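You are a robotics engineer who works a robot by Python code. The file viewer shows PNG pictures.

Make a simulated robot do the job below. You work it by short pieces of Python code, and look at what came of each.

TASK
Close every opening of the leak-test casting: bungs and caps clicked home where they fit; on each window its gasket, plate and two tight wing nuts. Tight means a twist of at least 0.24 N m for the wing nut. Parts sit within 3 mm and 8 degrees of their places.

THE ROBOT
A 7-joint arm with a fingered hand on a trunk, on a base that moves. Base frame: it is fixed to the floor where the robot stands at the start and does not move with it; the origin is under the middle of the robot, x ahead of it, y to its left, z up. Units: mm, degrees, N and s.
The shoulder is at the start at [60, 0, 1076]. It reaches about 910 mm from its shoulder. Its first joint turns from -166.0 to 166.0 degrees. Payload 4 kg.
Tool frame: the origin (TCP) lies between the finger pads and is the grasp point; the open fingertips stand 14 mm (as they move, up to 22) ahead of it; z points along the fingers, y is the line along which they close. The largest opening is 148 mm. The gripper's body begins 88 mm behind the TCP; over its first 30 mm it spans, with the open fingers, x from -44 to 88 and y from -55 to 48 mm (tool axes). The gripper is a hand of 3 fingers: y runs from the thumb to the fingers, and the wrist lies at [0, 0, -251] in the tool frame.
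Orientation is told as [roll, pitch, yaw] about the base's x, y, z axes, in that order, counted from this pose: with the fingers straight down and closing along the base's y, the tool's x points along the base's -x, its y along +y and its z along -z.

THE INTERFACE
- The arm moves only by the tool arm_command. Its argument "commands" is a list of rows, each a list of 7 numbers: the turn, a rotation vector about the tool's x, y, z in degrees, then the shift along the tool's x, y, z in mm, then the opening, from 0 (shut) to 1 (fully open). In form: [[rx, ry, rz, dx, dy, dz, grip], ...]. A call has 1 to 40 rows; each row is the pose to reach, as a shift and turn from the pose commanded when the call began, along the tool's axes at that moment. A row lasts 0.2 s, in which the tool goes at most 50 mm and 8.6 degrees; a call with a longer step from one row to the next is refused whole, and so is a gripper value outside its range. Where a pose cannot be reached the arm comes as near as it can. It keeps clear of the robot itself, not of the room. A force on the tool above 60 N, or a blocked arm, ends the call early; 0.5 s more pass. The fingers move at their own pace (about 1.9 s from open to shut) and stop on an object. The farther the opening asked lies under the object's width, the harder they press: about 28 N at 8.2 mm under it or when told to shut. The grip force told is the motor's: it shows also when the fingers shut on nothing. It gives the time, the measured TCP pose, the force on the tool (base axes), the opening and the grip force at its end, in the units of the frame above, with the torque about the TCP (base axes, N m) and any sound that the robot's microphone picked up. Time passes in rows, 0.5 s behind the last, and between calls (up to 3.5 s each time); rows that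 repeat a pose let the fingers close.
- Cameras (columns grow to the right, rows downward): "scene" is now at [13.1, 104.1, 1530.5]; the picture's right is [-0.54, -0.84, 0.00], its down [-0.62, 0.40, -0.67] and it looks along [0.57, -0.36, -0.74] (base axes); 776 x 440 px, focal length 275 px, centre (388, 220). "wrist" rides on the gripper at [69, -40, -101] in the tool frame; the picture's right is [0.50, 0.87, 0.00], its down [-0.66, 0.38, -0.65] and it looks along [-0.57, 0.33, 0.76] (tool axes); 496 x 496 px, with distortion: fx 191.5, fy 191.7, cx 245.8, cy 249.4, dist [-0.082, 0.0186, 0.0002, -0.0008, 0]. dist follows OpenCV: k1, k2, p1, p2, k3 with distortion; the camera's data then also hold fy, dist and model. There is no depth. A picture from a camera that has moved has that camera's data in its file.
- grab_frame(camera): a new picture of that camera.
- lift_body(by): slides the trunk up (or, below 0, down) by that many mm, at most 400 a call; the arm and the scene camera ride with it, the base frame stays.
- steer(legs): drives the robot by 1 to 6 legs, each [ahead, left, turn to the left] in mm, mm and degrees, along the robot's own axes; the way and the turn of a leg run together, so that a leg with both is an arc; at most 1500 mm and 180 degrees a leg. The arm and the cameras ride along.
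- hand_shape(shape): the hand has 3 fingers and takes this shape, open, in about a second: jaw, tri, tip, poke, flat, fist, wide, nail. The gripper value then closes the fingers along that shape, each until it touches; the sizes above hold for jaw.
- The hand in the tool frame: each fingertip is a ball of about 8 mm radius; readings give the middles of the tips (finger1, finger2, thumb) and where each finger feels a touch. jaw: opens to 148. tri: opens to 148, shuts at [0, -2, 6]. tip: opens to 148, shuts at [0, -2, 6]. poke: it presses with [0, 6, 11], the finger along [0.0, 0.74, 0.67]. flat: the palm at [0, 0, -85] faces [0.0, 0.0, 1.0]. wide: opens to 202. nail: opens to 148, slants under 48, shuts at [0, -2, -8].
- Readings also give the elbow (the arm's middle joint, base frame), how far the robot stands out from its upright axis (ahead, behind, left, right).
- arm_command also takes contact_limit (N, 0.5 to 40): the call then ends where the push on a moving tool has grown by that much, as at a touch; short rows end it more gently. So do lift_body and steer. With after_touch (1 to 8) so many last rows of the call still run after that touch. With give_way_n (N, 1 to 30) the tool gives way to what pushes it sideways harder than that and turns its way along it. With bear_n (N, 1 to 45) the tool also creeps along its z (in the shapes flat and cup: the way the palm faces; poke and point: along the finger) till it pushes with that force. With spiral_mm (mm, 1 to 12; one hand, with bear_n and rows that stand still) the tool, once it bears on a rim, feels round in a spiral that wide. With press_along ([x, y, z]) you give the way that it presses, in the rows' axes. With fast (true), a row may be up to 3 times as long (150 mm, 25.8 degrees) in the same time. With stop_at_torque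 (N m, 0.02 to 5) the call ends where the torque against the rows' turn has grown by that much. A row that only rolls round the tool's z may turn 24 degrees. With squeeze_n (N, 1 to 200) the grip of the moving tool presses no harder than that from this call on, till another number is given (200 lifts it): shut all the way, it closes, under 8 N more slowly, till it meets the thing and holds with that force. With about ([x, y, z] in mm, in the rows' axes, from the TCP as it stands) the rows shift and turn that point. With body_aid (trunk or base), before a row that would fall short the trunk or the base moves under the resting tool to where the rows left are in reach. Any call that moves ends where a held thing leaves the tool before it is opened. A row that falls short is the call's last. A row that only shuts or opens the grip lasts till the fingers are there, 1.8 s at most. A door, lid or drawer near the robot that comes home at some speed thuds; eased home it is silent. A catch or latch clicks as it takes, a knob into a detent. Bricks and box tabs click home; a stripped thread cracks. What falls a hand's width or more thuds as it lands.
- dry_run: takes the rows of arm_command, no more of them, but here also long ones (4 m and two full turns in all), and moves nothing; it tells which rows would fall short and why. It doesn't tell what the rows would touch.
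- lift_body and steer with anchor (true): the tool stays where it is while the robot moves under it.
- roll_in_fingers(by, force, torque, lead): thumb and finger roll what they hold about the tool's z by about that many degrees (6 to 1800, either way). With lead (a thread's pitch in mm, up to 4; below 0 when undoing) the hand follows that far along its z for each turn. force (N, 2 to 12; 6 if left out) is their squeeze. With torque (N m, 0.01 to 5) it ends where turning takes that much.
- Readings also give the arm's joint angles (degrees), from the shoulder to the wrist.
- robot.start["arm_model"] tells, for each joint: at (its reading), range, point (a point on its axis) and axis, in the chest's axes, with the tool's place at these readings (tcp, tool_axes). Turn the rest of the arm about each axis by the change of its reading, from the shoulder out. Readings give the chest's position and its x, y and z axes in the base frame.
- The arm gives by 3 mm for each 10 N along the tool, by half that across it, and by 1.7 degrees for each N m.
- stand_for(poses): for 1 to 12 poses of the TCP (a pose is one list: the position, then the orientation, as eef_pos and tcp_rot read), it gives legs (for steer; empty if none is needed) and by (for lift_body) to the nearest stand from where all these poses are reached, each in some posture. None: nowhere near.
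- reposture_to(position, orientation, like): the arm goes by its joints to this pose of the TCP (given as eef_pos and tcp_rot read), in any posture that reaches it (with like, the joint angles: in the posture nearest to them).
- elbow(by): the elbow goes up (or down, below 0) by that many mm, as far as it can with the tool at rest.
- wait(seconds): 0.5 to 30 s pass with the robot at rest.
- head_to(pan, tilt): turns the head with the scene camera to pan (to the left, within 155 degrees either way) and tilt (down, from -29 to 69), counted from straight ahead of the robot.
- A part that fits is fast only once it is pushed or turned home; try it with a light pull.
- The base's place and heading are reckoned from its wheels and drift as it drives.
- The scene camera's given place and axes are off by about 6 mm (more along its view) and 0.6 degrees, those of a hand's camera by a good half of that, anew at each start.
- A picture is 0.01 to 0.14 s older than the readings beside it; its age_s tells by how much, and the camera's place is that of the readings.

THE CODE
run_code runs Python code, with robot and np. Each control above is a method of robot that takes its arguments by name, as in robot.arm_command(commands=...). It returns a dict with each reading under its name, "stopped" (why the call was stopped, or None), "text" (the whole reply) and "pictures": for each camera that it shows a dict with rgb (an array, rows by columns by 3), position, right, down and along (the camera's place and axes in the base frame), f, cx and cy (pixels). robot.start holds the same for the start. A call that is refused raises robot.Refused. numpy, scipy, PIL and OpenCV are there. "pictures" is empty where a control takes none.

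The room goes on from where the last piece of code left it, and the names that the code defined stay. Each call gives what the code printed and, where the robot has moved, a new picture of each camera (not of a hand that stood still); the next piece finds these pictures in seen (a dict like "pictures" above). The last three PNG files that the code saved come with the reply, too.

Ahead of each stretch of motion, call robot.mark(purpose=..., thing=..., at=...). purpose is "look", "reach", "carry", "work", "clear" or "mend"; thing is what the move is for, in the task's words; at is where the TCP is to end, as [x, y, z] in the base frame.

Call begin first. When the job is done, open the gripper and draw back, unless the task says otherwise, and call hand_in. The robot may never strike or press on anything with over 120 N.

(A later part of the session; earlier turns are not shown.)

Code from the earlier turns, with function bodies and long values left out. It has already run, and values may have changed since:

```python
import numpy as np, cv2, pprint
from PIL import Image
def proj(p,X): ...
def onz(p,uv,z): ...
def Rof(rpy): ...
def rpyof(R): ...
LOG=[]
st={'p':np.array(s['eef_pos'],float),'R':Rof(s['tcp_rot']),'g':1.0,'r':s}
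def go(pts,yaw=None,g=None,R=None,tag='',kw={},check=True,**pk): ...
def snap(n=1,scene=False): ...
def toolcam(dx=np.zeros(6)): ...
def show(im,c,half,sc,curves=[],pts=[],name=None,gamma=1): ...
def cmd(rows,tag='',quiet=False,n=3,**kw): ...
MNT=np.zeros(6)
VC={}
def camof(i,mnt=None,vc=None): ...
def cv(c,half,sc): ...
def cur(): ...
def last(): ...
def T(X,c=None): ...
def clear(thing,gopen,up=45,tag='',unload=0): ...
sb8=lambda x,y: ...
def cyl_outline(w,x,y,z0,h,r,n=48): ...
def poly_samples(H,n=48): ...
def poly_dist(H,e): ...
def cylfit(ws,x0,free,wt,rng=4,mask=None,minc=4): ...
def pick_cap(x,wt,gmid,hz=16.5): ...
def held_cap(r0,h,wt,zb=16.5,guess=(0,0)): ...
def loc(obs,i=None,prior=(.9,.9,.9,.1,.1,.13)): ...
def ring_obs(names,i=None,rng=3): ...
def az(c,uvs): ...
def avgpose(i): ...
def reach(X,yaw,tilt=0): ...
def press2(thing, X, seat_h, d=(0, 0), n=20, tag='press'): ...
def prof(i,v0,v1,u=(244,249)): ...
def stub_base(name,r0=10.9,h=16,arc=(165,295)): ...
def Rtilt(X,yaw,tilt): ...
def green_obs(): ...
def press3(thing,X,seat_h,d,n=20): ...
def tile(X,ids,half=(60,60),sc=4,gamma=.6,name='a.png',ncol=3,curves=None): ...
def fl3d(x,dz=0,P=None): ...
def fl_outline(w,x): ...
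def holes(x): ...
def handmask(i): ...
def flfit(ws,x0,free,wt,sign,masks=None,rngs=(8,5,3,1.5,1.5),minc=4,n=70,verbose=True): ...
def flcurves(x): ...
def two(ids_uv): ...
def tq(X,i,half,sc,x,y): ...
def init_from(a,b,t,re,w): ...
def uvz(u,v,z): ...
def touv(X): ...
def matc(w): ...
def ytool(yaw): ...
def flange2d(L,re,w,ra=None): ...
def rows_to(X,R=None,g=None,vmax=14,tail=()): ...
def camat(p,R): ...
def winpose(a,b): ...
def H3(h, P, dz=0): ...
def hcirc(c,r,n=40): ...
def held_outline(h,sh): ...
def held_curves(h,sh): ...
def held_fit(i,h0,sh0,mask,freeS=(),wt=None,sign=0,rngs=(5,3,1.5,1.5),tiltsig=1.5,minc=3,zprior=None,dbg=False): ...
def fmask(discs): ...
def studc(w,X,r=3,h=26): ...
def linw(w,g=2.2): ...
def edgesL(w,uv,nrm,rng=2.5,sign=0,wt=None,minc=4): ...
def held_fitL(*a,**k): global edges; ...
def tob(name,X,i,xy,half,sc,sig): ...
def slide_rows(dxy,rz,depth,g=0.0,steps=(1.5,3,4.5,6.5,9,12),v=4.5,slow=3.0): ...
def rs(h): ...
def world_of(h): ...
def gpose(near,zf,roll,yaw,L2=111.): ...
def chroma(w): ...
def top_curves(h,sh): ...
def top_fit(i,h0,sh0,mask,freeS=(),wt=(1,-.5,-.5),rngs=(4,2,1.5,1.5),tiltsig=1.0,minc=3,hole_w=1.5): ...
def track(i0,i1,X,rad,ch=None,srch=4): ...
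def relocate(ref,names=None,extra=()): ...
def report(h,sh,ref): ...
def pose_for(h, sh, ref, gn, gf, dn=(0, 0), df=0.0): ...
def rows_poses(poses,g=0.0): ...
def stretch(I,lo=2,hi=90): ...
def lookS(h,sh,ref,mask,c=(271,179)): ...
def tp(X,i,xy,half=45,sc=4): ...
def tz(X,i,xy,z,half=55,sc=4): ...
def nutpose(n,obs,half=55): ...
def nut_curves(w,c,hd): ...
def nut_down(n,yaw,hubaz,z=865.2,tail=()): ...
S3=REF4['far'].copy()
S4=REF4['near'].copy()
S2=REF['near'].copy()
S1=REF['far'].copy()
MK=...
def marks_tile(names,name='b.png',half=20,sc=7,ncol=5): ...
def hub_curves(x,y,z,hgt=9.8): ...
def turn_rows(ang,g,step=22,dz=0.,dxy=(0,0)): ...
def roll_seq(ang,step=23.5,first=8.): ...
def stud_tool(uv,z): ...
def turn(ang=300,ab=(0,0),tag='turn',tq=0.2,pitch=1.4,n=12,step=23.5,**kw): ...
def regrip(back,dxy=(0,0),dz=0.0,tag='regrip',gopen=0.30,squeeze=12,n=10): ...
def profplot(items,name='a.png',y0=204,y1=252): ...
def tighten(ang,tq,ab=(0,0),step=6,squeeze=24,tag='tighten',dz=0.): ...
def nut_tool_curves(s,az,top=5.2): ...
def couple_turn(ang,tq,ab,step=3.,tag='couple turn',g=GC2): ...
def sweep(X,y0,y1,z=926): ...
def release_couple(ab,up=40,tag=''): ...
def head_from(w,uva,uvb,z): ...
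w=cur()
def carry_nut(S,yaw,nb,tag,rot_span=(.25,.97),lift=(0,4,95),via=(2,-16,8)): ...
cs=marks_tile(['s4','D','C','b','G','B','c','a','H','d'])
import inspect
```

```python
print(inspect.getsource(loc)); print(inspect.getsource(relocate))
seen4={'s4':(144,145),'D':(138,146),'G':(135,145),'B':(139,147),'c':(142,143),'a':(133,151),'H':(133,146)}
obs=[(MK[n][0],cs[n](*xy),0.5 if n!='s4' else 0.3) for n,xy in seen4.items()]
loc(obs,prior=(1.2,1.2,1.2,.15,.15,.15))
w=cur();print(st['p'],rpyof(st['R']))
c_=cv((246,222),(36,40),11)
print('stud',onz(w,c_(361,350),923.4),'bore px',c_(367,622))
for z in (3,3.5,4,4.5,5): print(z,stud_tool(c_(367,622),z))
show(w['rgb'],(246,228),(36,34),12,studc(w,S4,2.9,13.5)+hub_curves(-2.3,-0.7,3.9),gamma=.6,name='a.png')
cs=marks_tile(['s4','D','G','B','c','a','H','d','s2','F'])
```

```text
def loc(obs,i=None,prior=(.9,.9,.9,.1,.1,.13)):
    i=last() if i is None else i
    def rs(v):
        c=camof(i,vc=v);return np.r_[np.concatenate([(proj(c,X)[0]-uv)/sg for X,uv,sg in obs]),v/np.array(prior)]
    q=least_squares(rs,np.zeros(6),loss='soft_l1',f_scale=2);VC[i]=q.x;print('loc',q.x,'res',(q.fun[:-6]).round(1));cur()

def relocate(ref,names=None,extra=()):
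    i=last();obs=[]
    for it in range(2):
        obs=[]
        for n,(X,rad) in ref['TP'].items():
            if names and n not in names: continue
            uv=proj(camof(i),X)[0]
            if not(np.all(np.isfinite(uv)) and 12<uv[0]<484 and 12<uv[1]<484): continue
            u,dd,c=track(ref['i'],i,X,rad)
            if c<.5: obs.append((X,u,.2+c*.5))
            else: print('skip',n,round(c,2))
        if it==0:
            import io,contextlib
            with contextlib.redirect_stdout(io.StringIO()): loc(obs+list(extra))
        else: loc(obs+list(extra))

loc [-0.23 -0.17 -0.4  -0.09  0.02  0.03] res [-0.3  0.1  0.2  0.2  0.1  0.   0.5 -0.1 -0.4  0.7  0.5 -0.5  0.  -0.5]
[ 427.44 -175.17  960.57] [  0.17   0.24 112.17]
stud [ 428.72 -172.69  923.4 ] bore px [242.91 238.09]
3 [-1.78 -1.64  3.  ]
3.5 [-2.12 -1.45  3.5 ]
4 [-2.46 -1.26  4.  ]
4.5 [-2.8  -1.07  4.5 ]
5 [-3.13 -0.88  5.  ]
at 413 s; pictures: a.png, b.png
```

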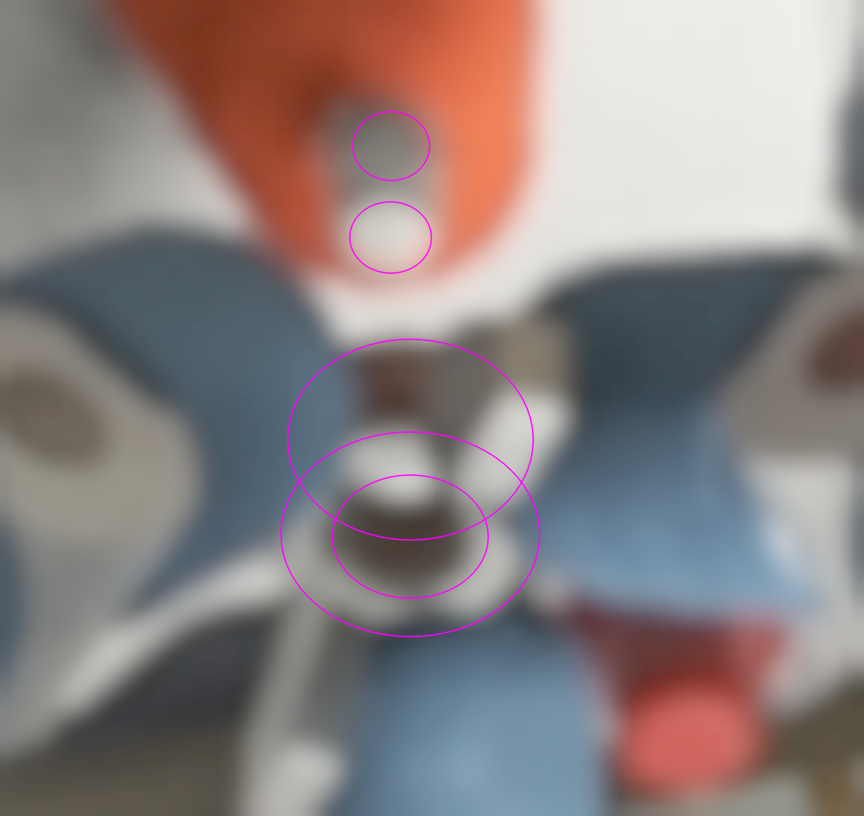

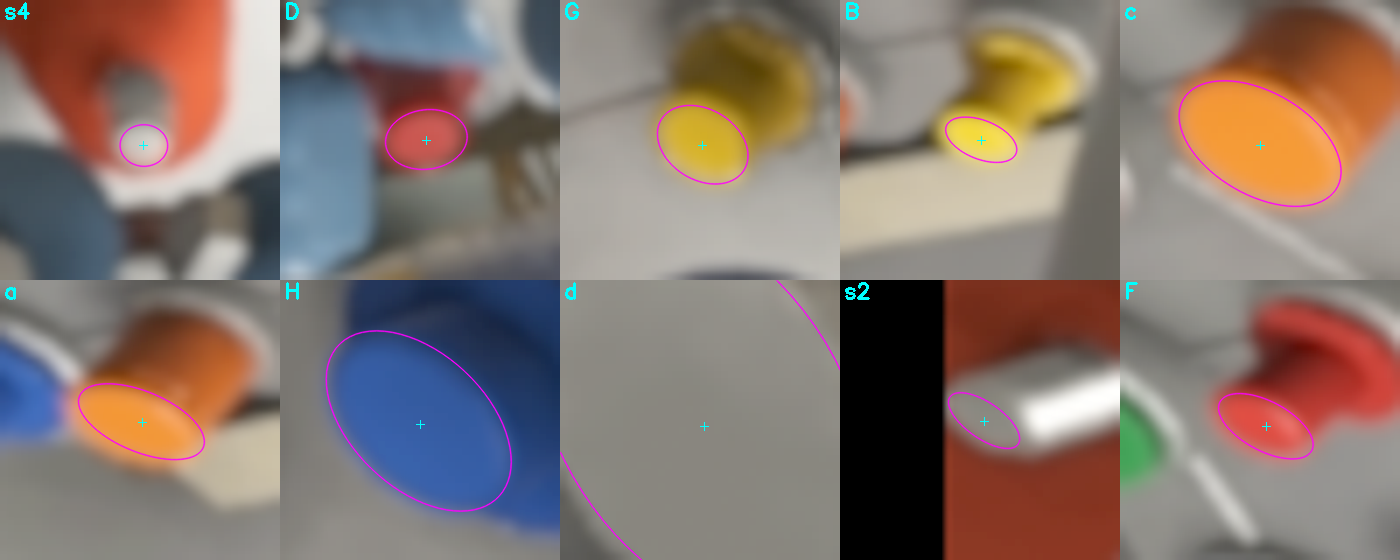

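```python
w=cur()
NB=np.array([-2.4,-1.2,13.7])
S4n=onz(w,c_(361,350),923.4)
REFN={'i':last(),'TP':{n:(MK[n][0].copy(),r_) for n,r_ in [('G',8),('B',8),('c',13),('a',13),('H',11),('F',8.5),('D',7.5)]}}
Rt=Rof([0,0,112.2])
p=S4n+[0,0,1.8]-Rt@NB
robot.mark(purpose='carry',thing='wing nut',at=[float(p[0]),float(p[1]),930.3])
rows=rows_to(p,Rt,vmax=6);print(p,np.round(rows,2))
r=cmd(rows,'nut over s4',n=20,contact_limit=3.0)
relocate(REFN);w=cur();print(st['p'],rpyof(st['R']),'stud in tool',T(S4n))
show(w['rgb'],(246,228),(36,34),12,studc(w,S4n,2.9,13.5)+hub_curves(NB[0],NB[1],3.9),gamma=.6,name='a.png')
cs=marks_tile(['D','G','B','c','a','H','F','C','b','E'])
```

```text
[ 428.52 -175.36  938.9 ] [[ 0.06 -0.08 -0.01  0.16 -0.32  6.41  0.  ]
 [ 0.11 -0.15 -0.02  0.32 -0.64 11.79  0.  ]
 [ 0.17 -0.23 -0.03  0.48 -0.95 16.12  0.  ]
 [ 0.17 -0.24 -0.04  0.5  -0.99 19.42  0.  ]
 [ 0.17 -0.24 -0.04  0.5  -0.99 21.67  0.  ]]
#173 t=415.0 eef_pos=[427.0, -174.7, 939.4] tcp_rot=[-0.3, -0.1, 112.4] wrist_force=[0.5, -0.7, -0.1] torque=[-0.01, 0.01, 0.01] opening=16.1 gripper_force=9.9 | stopped: None
    fingertips: [[10.4, 7.2, 5.4], [-11.4, 8.0, 4.6], [0.3, -13.2, 3.8]]
    touch: [[4.5, 4.0, 5.0], [-6.9, 3.7, 4.5], [-3.1, -9.2, 5.5]]
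    joint angles: [-100.8, -61.9, -90.6, 146.0, -73.8, 66.4, -139.2]
    joints allow a turn about the tool's z of: [360.0, -30.0]
    cam-tcp [ 426.5  -173.85  939.28] [ -0.35  -0.1  112.31]
skip G 0.67
skip D 0.69
skip G 0.67
skip D 0.69
loc [ 0.46 -0.46 -0.88 -0.04 -0.    0.03] res [ 0.4 -0.3 -0.2 -0.6  0.7  0.5 -0.1  0.2 -0.2 -0.1]
[ 428.39 -176.87  938.47] [ -0.31  -0.07 112.08] stud in tool [-3.73 -1.8  15.08]
at 415 s; pictures: scene, wrist, a.png, b.png
```

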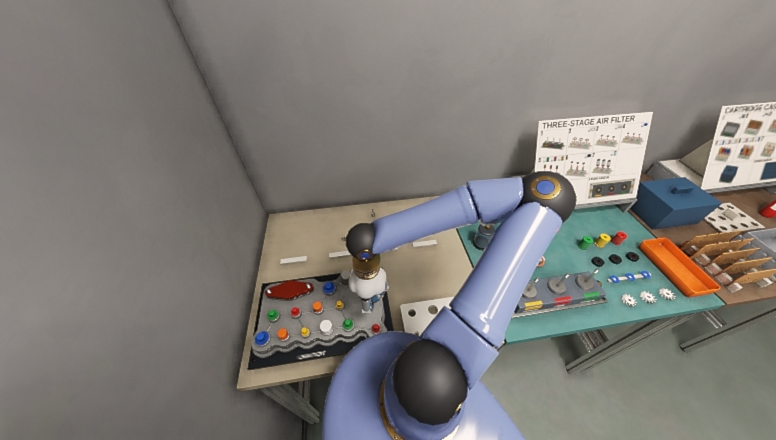

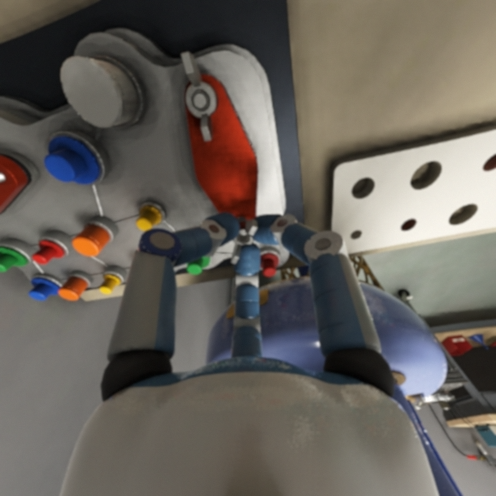

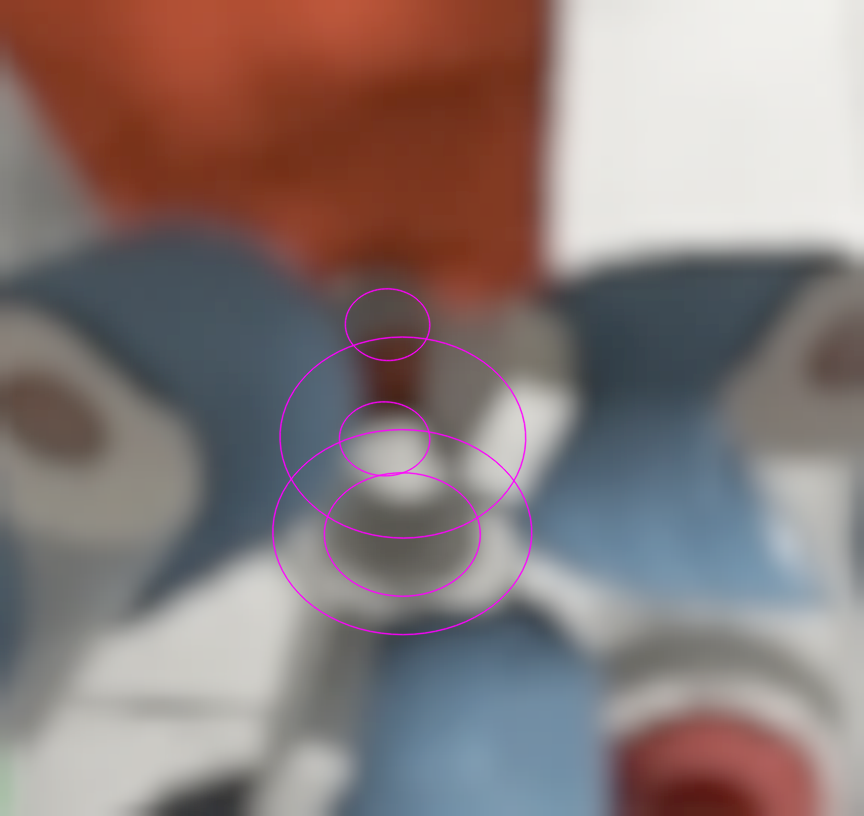

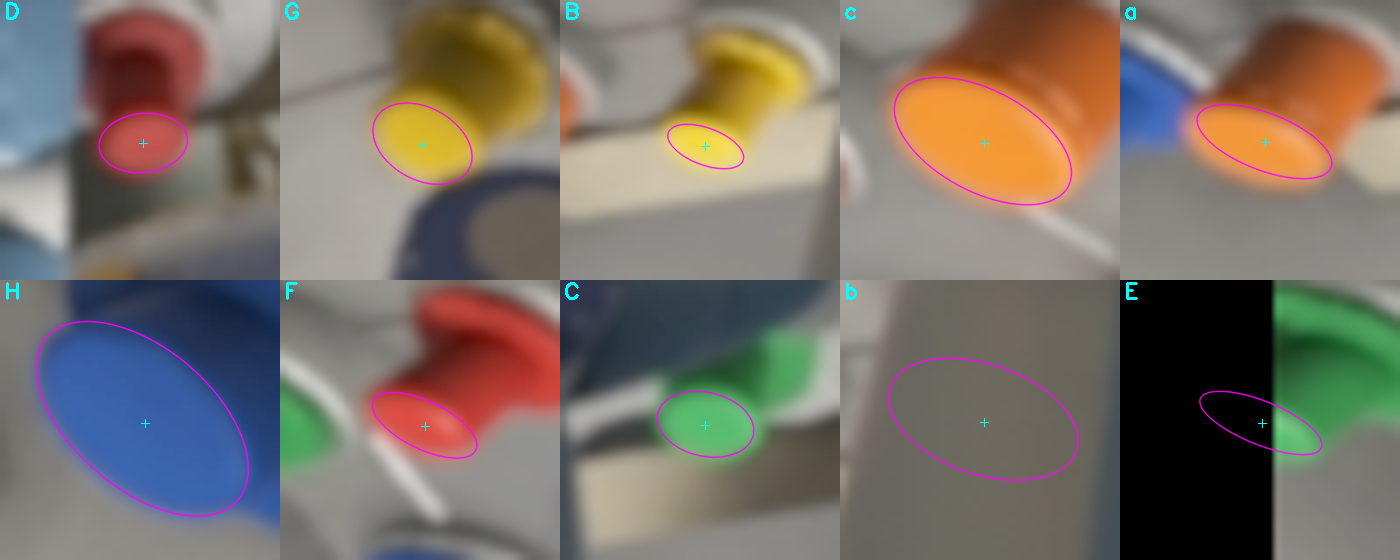

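```python
print(avgpose(last()), VC[last()], MNT)
print(LOG[last()].keys(), LOG[last()]['r']['eef_pos'])
print(LOG[last()]['r']['text'])
```

```text
(array([ 427.93, -176.4 ,  939.34]), array([[ 0.38, -0.93,  0.  ],
       [-0.93, -0.38,  0.  ],
       [-0.  , -0.01, -1.  ]])) [ 0.46 -0.46 -0.88 -0.04 -0.    0.03] [ 2.77 -3.03 -4.61 -0.33  0.47  0.08]
dict_keys(['tag', 'r', 'p', 'R', 'w', 's', 'pc', 'Rc']) [427.0, -174.7, 939.4]
t: 415.0
eef_pos: [427.0, -174.7, 939.4]
tcp_rot: [-0.3, -0.1, 112.4]
wrist_force: [0.5, -0.7, -0.1]
torque: [-0.01, 0.01, 0.01]
opening: 16.1
gripper_force: 9.9
shape: jaw
fingertips: [[10.4, 7.2, 5.4], [-11.4, 8.0, 4.6], [0.3, -13.2, 3.8]]
touch: [[4.5, 4.0, 5.0], [-6.9, 3.7, 4.5], [-3.1, -9.2, 5.5]]
joint angles: [-100.8, -61.9, -90.6, 146.0, -73.8, 66.4, -139.2]
elbow: [258.9, -426.5, 1307.4]
joints allow a turn about the tool's z of: [360.0, -30.0]
trunk travel left (down, up): [-586.0, 4.0]
robot x, y, heading: [110.3, -141.5, -0.1]
stands out: [407.0, 353.0, 310.0, 363.0]
chest position: [109.2, -142.3, 1149.9]
chest axes: [[1.0, -0.0028, 0.0001], [0.0028, 1.0, 0.0001], [-0.0001, -0.0001, 1.0]]
head pan, tilt: [-32.7, 47.8]
at 415 s; pictures: none, as the robot has not moved
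```

```python
w=cur();s_=T(S4n);d=s_[:2]-NB[:2];print(d)
rows=[[0,0,0,float(d[0]),float(d[1]),0.2,0.],[0,0,0,float(d[0]),float(d[1]),0.8,0.]]+[[0,0,0,float(d[0]),float(d[1]),float(z),0.] for z in np.arange(2.2,12.1,1.4)]
r=cmd(rows,'nut on s4',n=20,contact_limit=3.0)
relocate(REFN);w=cur();print(st['p'],rpyof(st['R']),'stud in tool',T(S4n))
show(w['rgb'],(246,228),(36,34),12,studc(w,S4n,2.9,13.5)+hub_curves(NB[0],NB[1],3.9),gamma=.6,name='a.png')
```

```text
[-1.33 -0.6 ]
#174 t=417.7 eef_pos=[427.3, -172.8, 929.6] tcp_rot=[-0.3, -0.2, 112.3] wrist_force=[-0.9, 1.2, 1.5] torque=[-0.02, 0.03, 0.02] opening=16.1 gripper_force=10.2 | stopped: stopped in row 10: the force on the tool changed by as much as was asked; the commanded pose now lies on the row's line, as far along as the tool got
    fingertips: [[10.4, 7.2, 5.4], [-11.5, 7.3, 5.5], [0.1, -12.8, 5.0]]
    touch: [[4.5, 5.4, 5.1], [-7.8, 4.7, 4.7], [-2.3, -7.9, 3.9]]
    joint angles: [-102.0, -62.2, -92.6, 146.2, -75.6, 65.5, -138.1]
    joints allow a turn about the tool's z of: [360.0, -30.0]
    stopped in row 10: the force on the tool changed by as much as was asked; the commanded pose now lies on the row's line, as far along as the tool got
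    cam-tcp [ 427.83 -172.26  929.79] [ -0.22  -0.2  112.29]
skip G 0.83
skip B 0.52
skip G 0.83
skip B 0.52
loc [ 0.5   0.01 -0.3  -0.03 -0.01  0.06] res [ 0.6 -0.3  1.9  0.3 -0.5 -0.4 -0.5  0.3 -0.8  0.3]
[ 429.25 -174.66  929.4 ] [ -0.25  -0.17 112.06] stud in tool [-2.01 -0.22  6.  ]
at 418 s; pictures: scene, wrist, a.png
```

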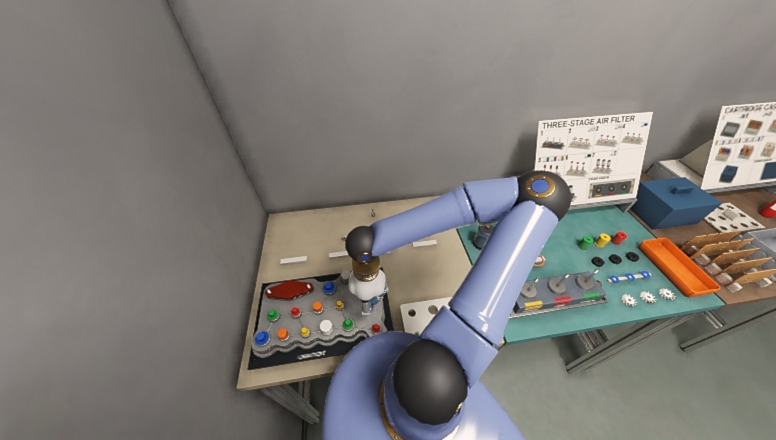

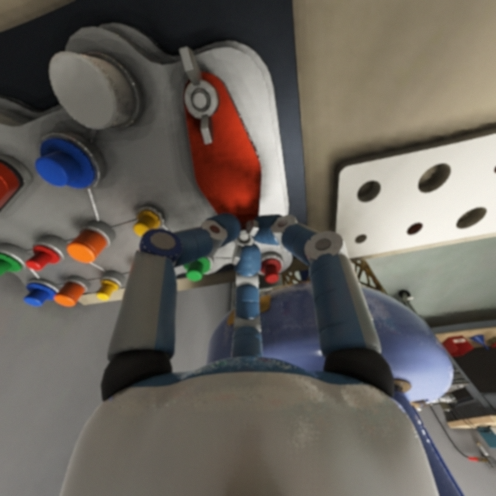

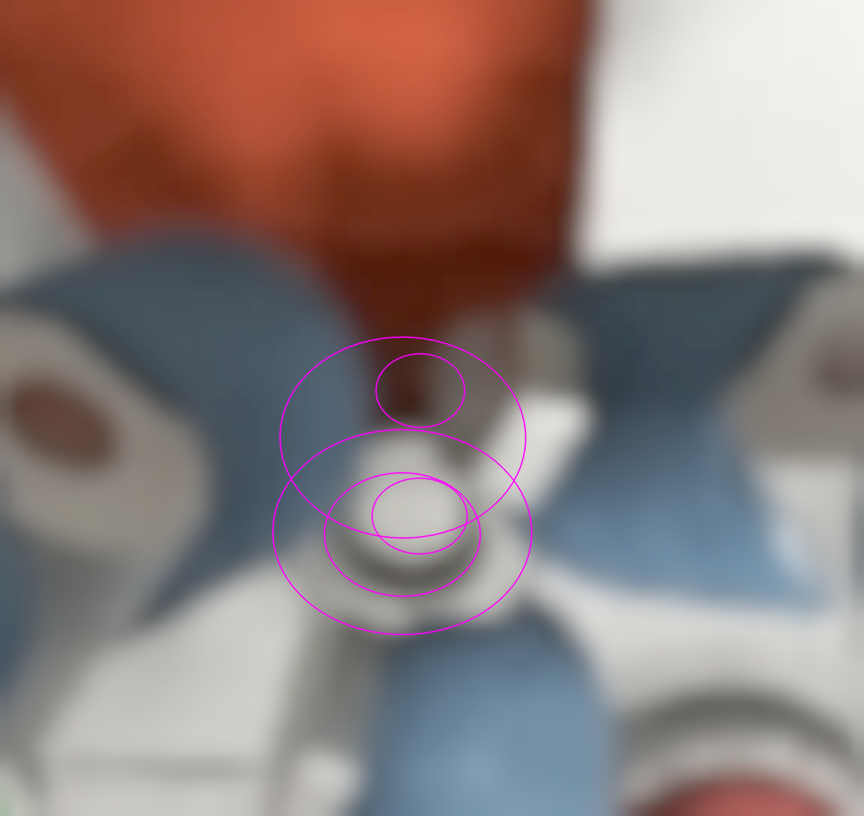

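```python
cur();robot.mark(purpose='work',thing='wing nut',at=[float(S4[0]),float(S4[1]),928.])
rows=turn_rows(300,0.0)
d=robot.dry_run(commands=rows);print(d['text'])
ab=(-2.1,-0.6)
r=cmd(rows,'s4 stroke 1',n=16,about=[ab[0],ab[1],0.],bear_n=3,stop_at_torque=0.2)
w=cur();print(st['p'],rpyof(st['R']),'stud in tool',T(S4n))
show(w['rgb'],(246,228),(36,34),12,[],gamma=.6,name='a.png')
```

```text
every row is in reach
fingertips at the last pose, as now bent (base frame): [[436.0, -181.0, 925.0], [415.0, -179.0, 925.0], [429.0, -160.0, 926.0]]
#175 t=421.1 eef_pos=[429.2, -173.0, 928.2] tcp_rot=[-0.1, 0.1, 172.0] wrist_force=[-2.8, -3.1, 1.9] torque=[-0.02, 0.02, 0.08] opening=16.2 gripper_force=10.2 | stopped: None
    fingertips: [[9.7, 8.3, 3.2], [-10.5, 9.6, 4.8], [0.3, -13.6, 4.2]]
    touch: [[5.7, 3.3, 3.9], [-7.6, 4.8, 5.6], [-0.8, -7.5, 4.4]]
    joint angles: [-132.6, -17.9, -136.3, 146.0, -30.9, 23.7, 121.3]
    joints allow a turn about the tool's z of: [60.0, -330.0]
    cam-tcp [ 428.76 -170.75  928.64] [ -0.36   0.34 172.15]
[ 430.18 -174.02  928.42] [ -0.23   0.22 171.78] stud in tool [-1.65 -1.09  5.02]
at 421 s; pictures: scene, wrist, a.png
```

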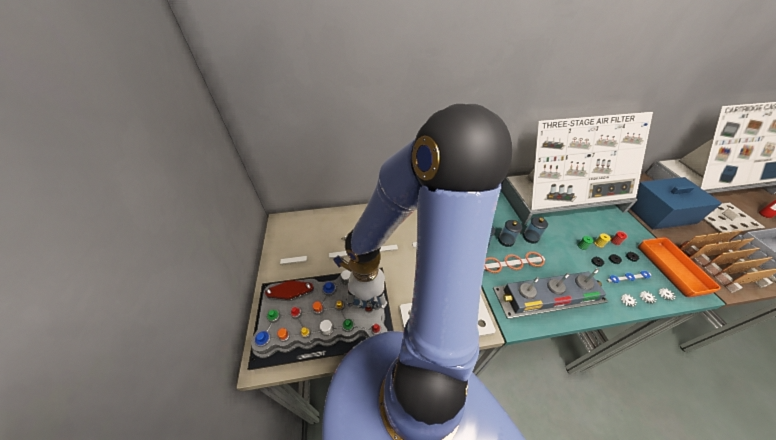

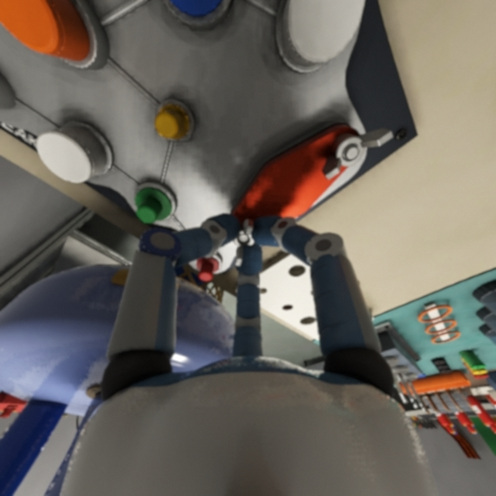

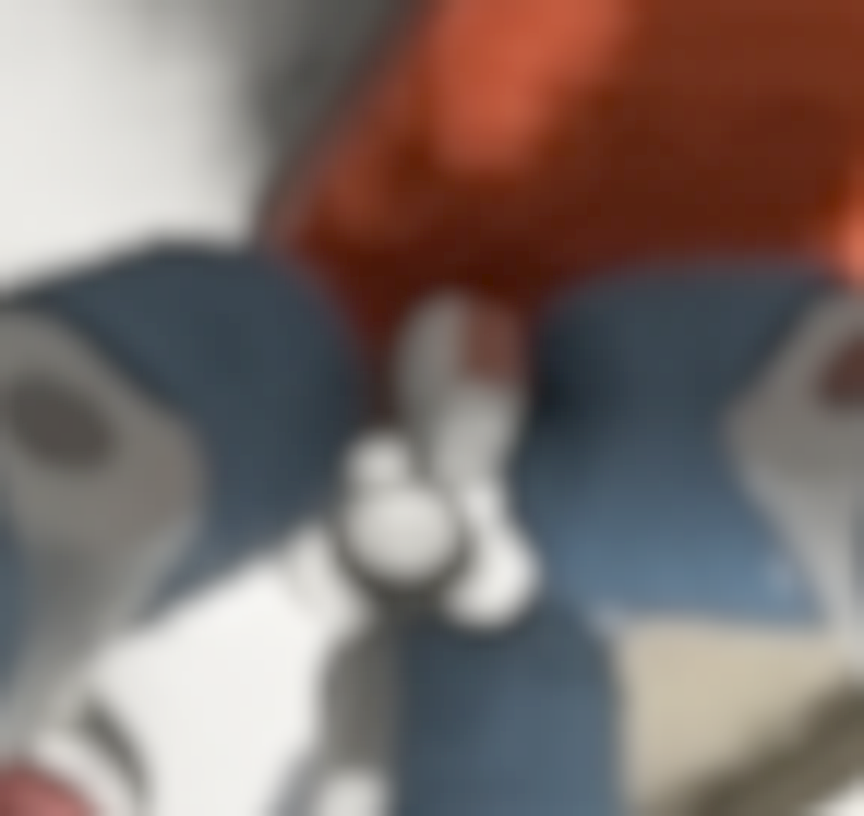

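```python
c_=cv((246,228),(36,34),12)
s_=stud_tool(c_(403,530),5.0);print(s_)
ims=[show(w['rgb'],(246,232),(24,30),10,nut_tool_curves(s_,az,top=9.5),gamma=.6) for az in (0,-10,-20)]
Image.fromarray(np.hstack(ims)).save('a.png')
print(st['R'].T@np.array(r['wrist_force']))
for i in range(153,170): print(i,LOG[i]['tag'],LOG[i]['r']['eef_pos'],LOG[i]['r']['tcp_rot'],LOG[i]['r']['torque'],LOG[i]['r']['wrist_force'],LOG[i]['r']['t'])
```

```text
[-2.75 -0.92  5.  ]
[-2.32  3.46 -1.92]
153 nut n3 down [507.7, -204.7, 941.5] [-0.1, -0.1, 110.4] [0.01, 0.02, 0.03] [0.1, 0.3, 0.0] 340.4
154 nut n3 on [507.0, -204.3, 932.2] [-0.1, -0.1, 110.4] [-0.04, 0.03, -0.03] [-1.8, 1.2, 0.6] 342.6
155 turn n3 1 [507.7, -202.8, 930.5] [0.0, 0.0, 170.1] [-0.02, 0.04, 0.04] [0.6, -0.9, 3.2] 346.0
156 regrip n3 1 [504.4, -203.5, 929.9] [0.1, -0.1, 117.5] [-0.04, 0.0, 0.0] [0.1, -2.8, 0.0] 352.5
157 turn n3 2 [506.6, -204.4, 929.3] [0.3, 0.2, 177.2] [-0.05, -0.03, 0.06] [3.0, -3.9, 0.8] 356.0
158 regrip n3 2 [506.4, -202.5, 930.6] [0.2, -0.1, 121.7] [0.04, -0.05, 0.02] [2.4, 2.8, 1.1] 363.0
159 turn n3 3 [505.2, -200.9, 927.4] [-0.2, 0.0, -178.5] [0.01, 0.02, 0.04] [-2.9, 1.9, -0.3] 366.4
160 regrip n3 3 [505.0, -205.0, 926.3] [0.2, 0.0, 123.5] [0.0, -0.05, 0.01] [2.0, -1.8, -0.1] 372.9
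161 turn n3 4 [505.6, -201.7, 927.1] [0.0, -0.1, -176.7] [-0.01, 0.01, 0.05] [-0.7, -3.2, -0.1] 376.4
162 regrip n3 4 [503.9, -202.1, 927.7] [0.1, 0.2, 125.5] [-0.03, 0.0, 0.05] [-0.9, -1.5, 0.3] 382.5
163 turn n3 5 [506.8, -203.0, 927.7] [0.4, 0.3, -174.6] [-0.01, -0.01, 0.11] [3.6, -4.0, 1.2] 386.0
164 regrip n3 5 [503.8, -201.7, 926.3] [0.1, 0.1, 123.8] [-0.01, 0.02, 0.09] [-2.9, 2.7, 1.2] 393.0
165 tighten n3 [507.9, -198.8, 929.0] [0.1, -0.3, 66.8] [-0.01, 0.09, 0.16] [2.8, 3.6, 1.2] 396.5
166 couple n3 [503.6, -195.7, 928.7] [0.2, -0.1, 72.4] [-0.01, -0.01, -0.01] [-0.6, 0.3, -0.9] 397.6
167 couple turn n3 [507.2, -193.4, 928.6] [0.2, -0.1, 50.0] [-0.05, 0.03, 0.29] [1.4, 2.4, 1.1] 400.0
168 clear nut n3 [503.5, -194.8, 970.3] [0.2, -0.3, 74.9] [0.02, -0.02, 0.02] [0.3, 1.0, -0.2] 401.8
169 hover nut n4 [457.7, -510.8, 890.8] [0.2, -0.3, -2.8] [0.01, 0.0, 0.02] [-1.5, 0.7, 0.1] 405.0
at 421 s; pictures: a.png
```

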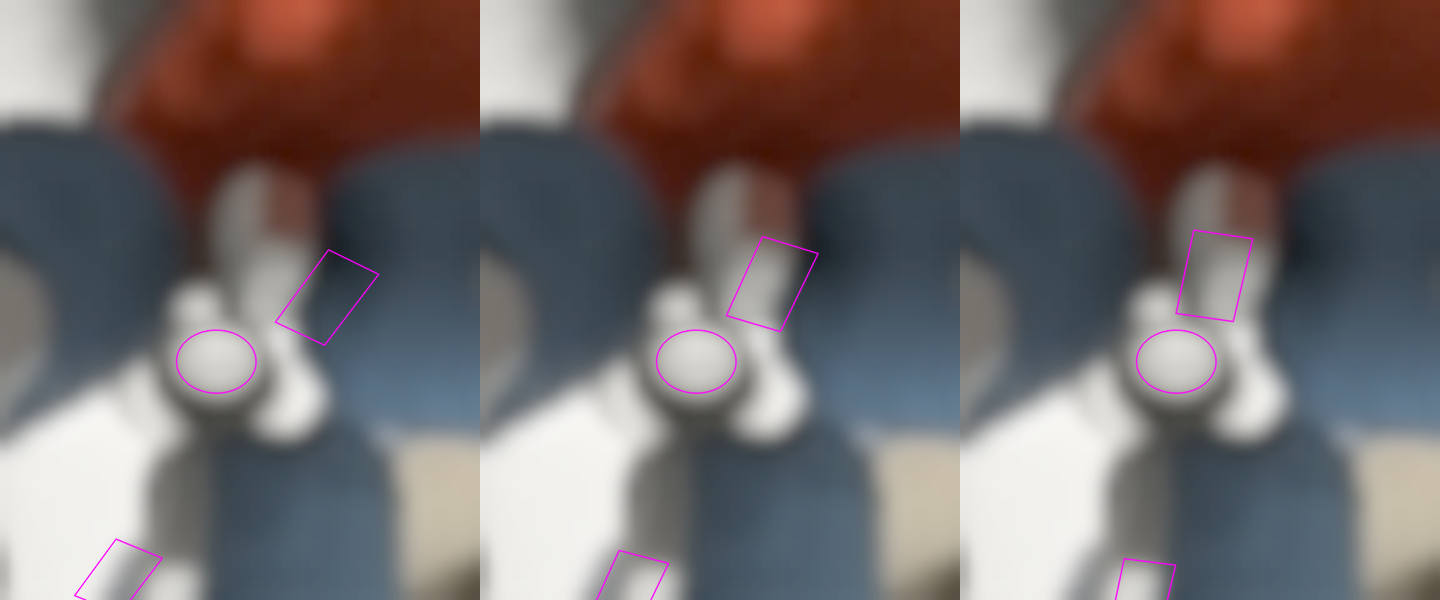

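```python
def Rz2(a): a=np.radians(a);return np.array([[np.cos(a),-np.sin(a)],[np.sin(a),np.cos(a)]])
HUB={0:(0,-1.3),60:(-1.1,0.65),120:(1.1,0.65)}
def stroke(s_now,az_now,k=5,dz=0.,ang=300,tag='',tq=0.2,lead=4):
    """s_now: stud in tool (xy); az_now: wing azimuth in tool; roll back about 60k, grip, turn"""
    nom=int(round(az_now/60.))*60;back=60*k-(az_now-nom)-lead*(az_now<nom-lead);a2=(nom+60*k)%180
    F=st['R'].T@np.array(st['r']['wrist_force'])
    ab=np.array(HUB[a2]);d=np.array(s_now[:2])+0.15*F[:2]-Rz2(-back)@ab
    print('back',back,'dxy',d,'wings then at',a2)
    r=regrip(back,d,dz,tag='regrip '+tag,n=2)
    tips=np.array(r['fingertips']);print('tips centroid',tips.mean(0),'F',st['R'].T@np.array(r['wrist_force']))
    if r['stopped'] or r['opening']>24: print('NOT TURNING');w=snap(10);show(w['rgb'],(246,228),(36,34),12,[],gamma=.6,name='a.png');return r
    r=turn(ang,ab,'turn '+tag,tq=tq,pitch=1.25,n=14)
    w=cur();show(w['rgb'],(246,232),(36,34),12,[],gamma=.6,name='a.png')
    F=st['R'].T@np.array(r['wrist_force']);print('F',F,'twist',-((st['R'].T@np.array(r['torque']))[2]-(ab[0]*F[1]-ab[1]*F[0])/1000),'wings nominal',a2)
    return r
r=stroke((-2.7,-0.9),-14,tag='s4 2')
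c_=cv((246,232),(36,34),12)
```

```text
back 310 dxy [-3.26 -1.64] wings then at 120
#176 t=428.3 eef_pos=[425.9, -169.0, 929.0] tcp_rot=[0.0, -0.3, 122.2] wrist_force=[0.1, 2.1, 0.2] torque=[0.0, -0.01, 0.04] opening=16.4 gripper_force=7.7 | stopped: None
    mean force: [0.23, 1.86, -0.09]
    fingertips: [[13.1, 7.8, 5.0], [-10.4, 5.6, 3.3], [-0.4, -13.9, 5.3]]
    touch: [[9.2, 2.9, 4.9], [-5.2, 3.3, 2.9], [3.5, -9.8, 4.6]]
    joint angles: [-102.7, -65.0, -92.2, 146.3, -76.8, 68.0, -146.5]
    joints allow a turn about the tool's z of: [360.0, -30.0]
    cam-tcp [ 426.09 -169.23  927.8 ] [ -0.09  -0.38 122.16]
tips centroid [ 0.77 -0.17  4.53] F [-1.73 -1.2  -0.19]
#177 t=431.7 eef_pos=[425.5, -170.8, 927.1] tcp_rot=[-0.1, -0.1, -177.9] wrist_force=[-2.8, -4.4, 0.8] torque=[-0.01, 0.0, 0.03] opening=15.9 gripper_force=12.2 | stopped: None
    fingertips: [[13.2, 8.2, 3.7], [-9.1, 6.8, 3.2], [-0.7, -12.1, 4.9]]
    touch: [[9.2, 3.2, 3.7], [-4.5, 3.6, 3.5], [1.8, -7.7, 4.8]]
    joint angles: [-126.5, -20.8, -129.0, 146.6, -39.7, 25.4, 120.2]
    joints allow a turn about the tool's z of: [70.0, -330.0]
    cam-tcp [ 424.65 -170.43  926.26] [  -0.19    0.   -177.85]
[ 426.27 -172.74  926.68]
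F [-2.94  4.31 -0.81] twist 0.03663846096103093 wings nominal 120
at 432 s; pictures: scene, wrist, a.png
```

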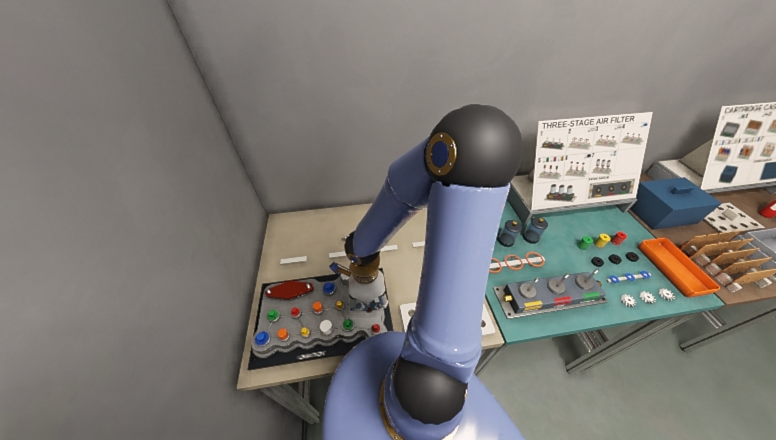

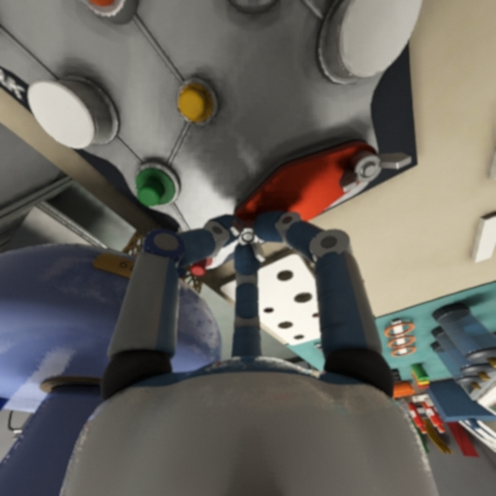

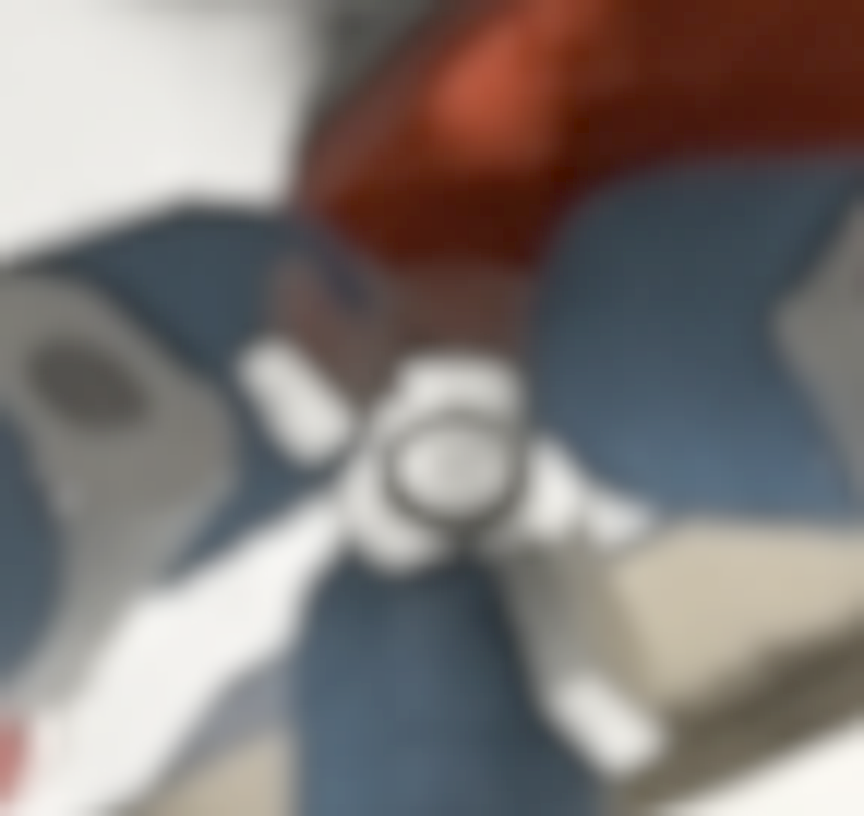

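```python
def wings_tool(uva,uvb):
    # wing-top centres are 29 mm apart: gives their height, middle and azimuth in the tool frame
    zs_=np.linspace(-14,4,181);L_=[np.linalg.norm(stud_tool(uva,z)-stud_tool(uvb,z)) for z in zs_]
    out=[]
    for z in (-6,-5,-4,-3):
        a,b=stud_tool(uva,z),stud_tool(uvb,z);d=a-b;out.append((z,((a+b)/2)[:2].round(1),round(np.degrees(np.arctan2(d[1],d[0]))%180,1),round(np.linalg.norm(d),1)))
    return out
print(wings_tool(c_(298,405),c_(608,725)))
for z in (3,4,5): print(stud_tool(c_(455,468),z))
wg=wings_tool(c_(298,405),c_(608,725))[1]
s_=stud_tool(c_(455,468),3.7)
r=stroke(s_,wg[2],tag='s4 3')
```

```text
[(-6, array([0.6, 1.1]), np.float64(113.0), np.float64(29.5)), (-5, array([-0.1,  1.5]), np.float64(113.0), np.float64(29.8)), (-4, array([-0.8,  2. ]), np.float64(113.0), np.float64(30.1)), (-3, array([-1.5,  2.4]), np.float64(113.0), np.float64(30.4))]
[1.05 0.48 3.  ]
[0.4  0.88 4.  ]
[-0.25  1.28  5.  ]
back 303.0 dxy [1.3  1.97] wings then at 60
#178 t=438.4 eef_pos=[428.2, -171.2, 926.5] tcp_rot=[-0.1, -0.6, 125.6] wrist_force=[0.6, -0.7, 0.1] torque=[-0.01, 0.0, 0.06] opening=19.6 gripper_force=8.2 | stopped: None
    mean force: [1.12, -0.09, -0.24]
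    fingertips: [[11.5, 5.3, 4.2], [-13.0, 6.6, 3.9], [0.4, -13.9, 4.1]]
    touch: [[6.6, 4.9, 4.4], [-7.6, 4.9, 4.3], [-0.2, -9.2, 4.2]]
    joint angles: [-102.4, -65.7, -92.7, 146.1, -77.6, 68.2, -150.2]
    joints allow a turn about the tool's z of: [360.0, -20.0]
    cam-tcp [ 426.95 -170.33  925.86] [ -0.17  -0.4  125.59]
tips centroid [-0.37 -0.67  4.07] F [ 0.92 -0.08 -0.11]
#179 t=441.8 eef_pos=[428.9, -170.9, 924.4] tcp_rot=[-0.3, 0.3, -174.8] wrist_force=[1.1, 3.8, 0.6] torque=[0.04, -0.04, 0.0] opening=18.0 gripper_force=12.4 | stopped: None
    fingertips: [[11.5, 5.3, 4.2], [-12.5, 4.3, 3.7], [0.1, -13.0, 4.2]]
    touch: [[8.3, 4.6, 4.1], [-7.6, 4.5, 3.9], [-0.4, -8.7, 4.2]]
    joint angles: [-124.7, -22.1, -127.3, 146.4, -42.5, 25.7, 119.4]
    joints allow a turn about the tool's z of: [70.0, -320.0]
    cam-tcp [ 427.02 -170.07  925.39] [  -0.32    0.32 -174.8 ]
[ 429.16 -172.62  924.9 ]
F [ 1.42 -3.7  -0.57] twist 0.0031754992934415003 wings nominal 60
at 442 s; pictures: scene, wrist, a.png
```

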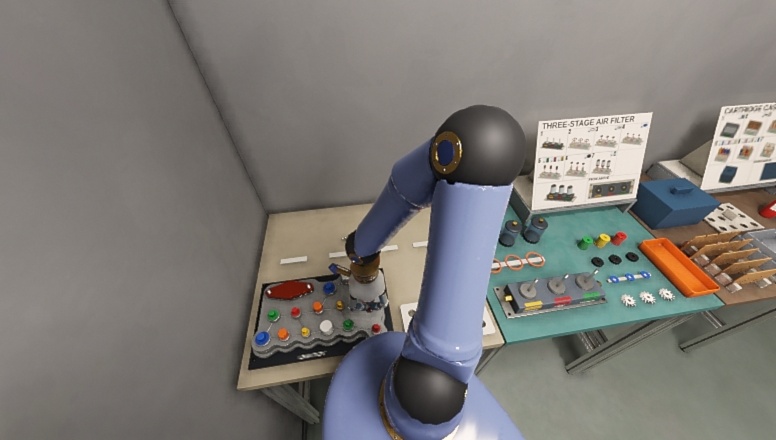

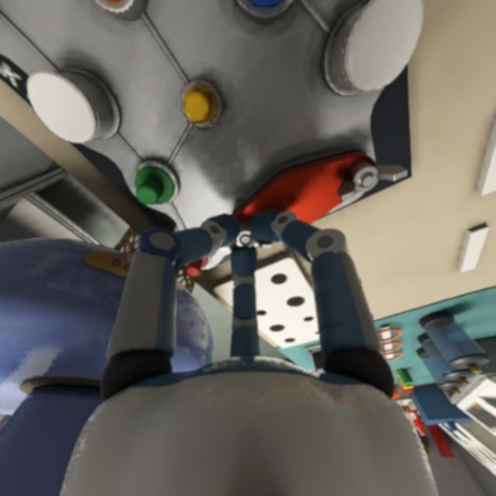

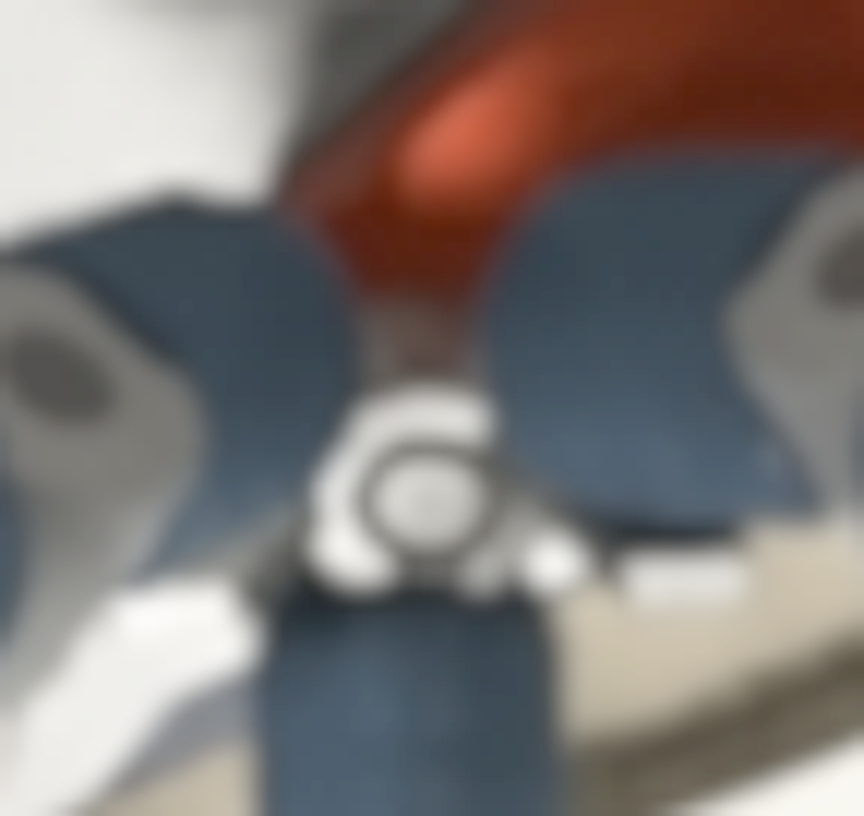

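```python
print(wings_tool(c_(685,585),c_(172,612)))
s_=stud_tool(c_(428,498),2.5);print(s_)
wg=wings_tool(c_(685,585),c_(172,612))[1]
r=stroke(s_,wg[2],dz=-1.2,tag='s4 4')
```

```text
[(-6, array([-1.9,  0.3]), np.float64(56.1), np.float64(29.4)), (-5, array([-2.7,  0.7]), np.float64(56.1), np.float64(29.7)), (-4, array([-3.4,  1.1]), np.float64(56.1), np.float64(30.0)), (-3, array([-4.2,  1.6]), np.float64(56.1), np.float64(30.3))]
[-1.37  0.02  2.5 ]
back 303.9 dxy [-2.23  0.19] wings then at 0
#180 t=448.3 eef_pos=[425.6, -170.3, 928.1] tcp_rot=[0.0, -0.1, 129.2] wrist_force=[0.7, 0.5, -0.8] torque=[0.05, -0.04, 0.03] opening=18.0 gripper_force=8.7 | stopped: None
    mean force: [0.65, 0.24, -0.37]
    fingertips: [[12.4, 6.7, 3.8], [-10.9, 7.0, 3.9], [-0.1, -15.0, 5.3]]
    touch: [[7.4, 4.0, 4.2], [-6.3, 1.5, 4.3], [2.1, -9.5, 5.6]]
    joint angles: [-102.4, -66.5, -91.9, 146.6, -77.8, 69.4, -153.0]
    joints allow a turn about the tool's z of: [360.0, -20.0]
    cam-tcp [ 424.16 -171.07  926.7 ] [ -0.07  -0.2  129.21]
tips centroid [ 0.47 -0.43  4.33] F [ 0.06 -0.86  0.8 ]
#181 t=451.8 eef_pos=[428.1, -173.1, 926.0] tcp_rot=[-0.3, 0.5, -171.0] wrist_force=[4.8, -4.0, 1.1] torque=[0.0, -0.02, 0.05] opening=17.2 gripper_force=11.7 | stopped: None
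    fingertips: [[11.0, 6.0, 4.2], [-9.3, 7.9, 3.0], [0.4, -13.8, 4.9]]
    touch: [[5.7, 4.1, 4.2], [-7.7, 2.7, 4.3], [-0.9, -9.4, 4.7]]
    joint angles: [-122.9, -22.3, -125.3, 146.6, -43.6, 26.2, 116.6]
    joints allow a turn about the tool's z of: [70.0, -320.0]
    cam-tcp [ 427.29 -172.94  925.56] [  -0.2     0.42 -171.  ]
[ 428.88 -175.16  925.78]
F [ 4.15  4.68 -1.09] twist 0.05550098734069019 wings nominal 0
at 452 s; pictures: scene, wrist, a.png
```

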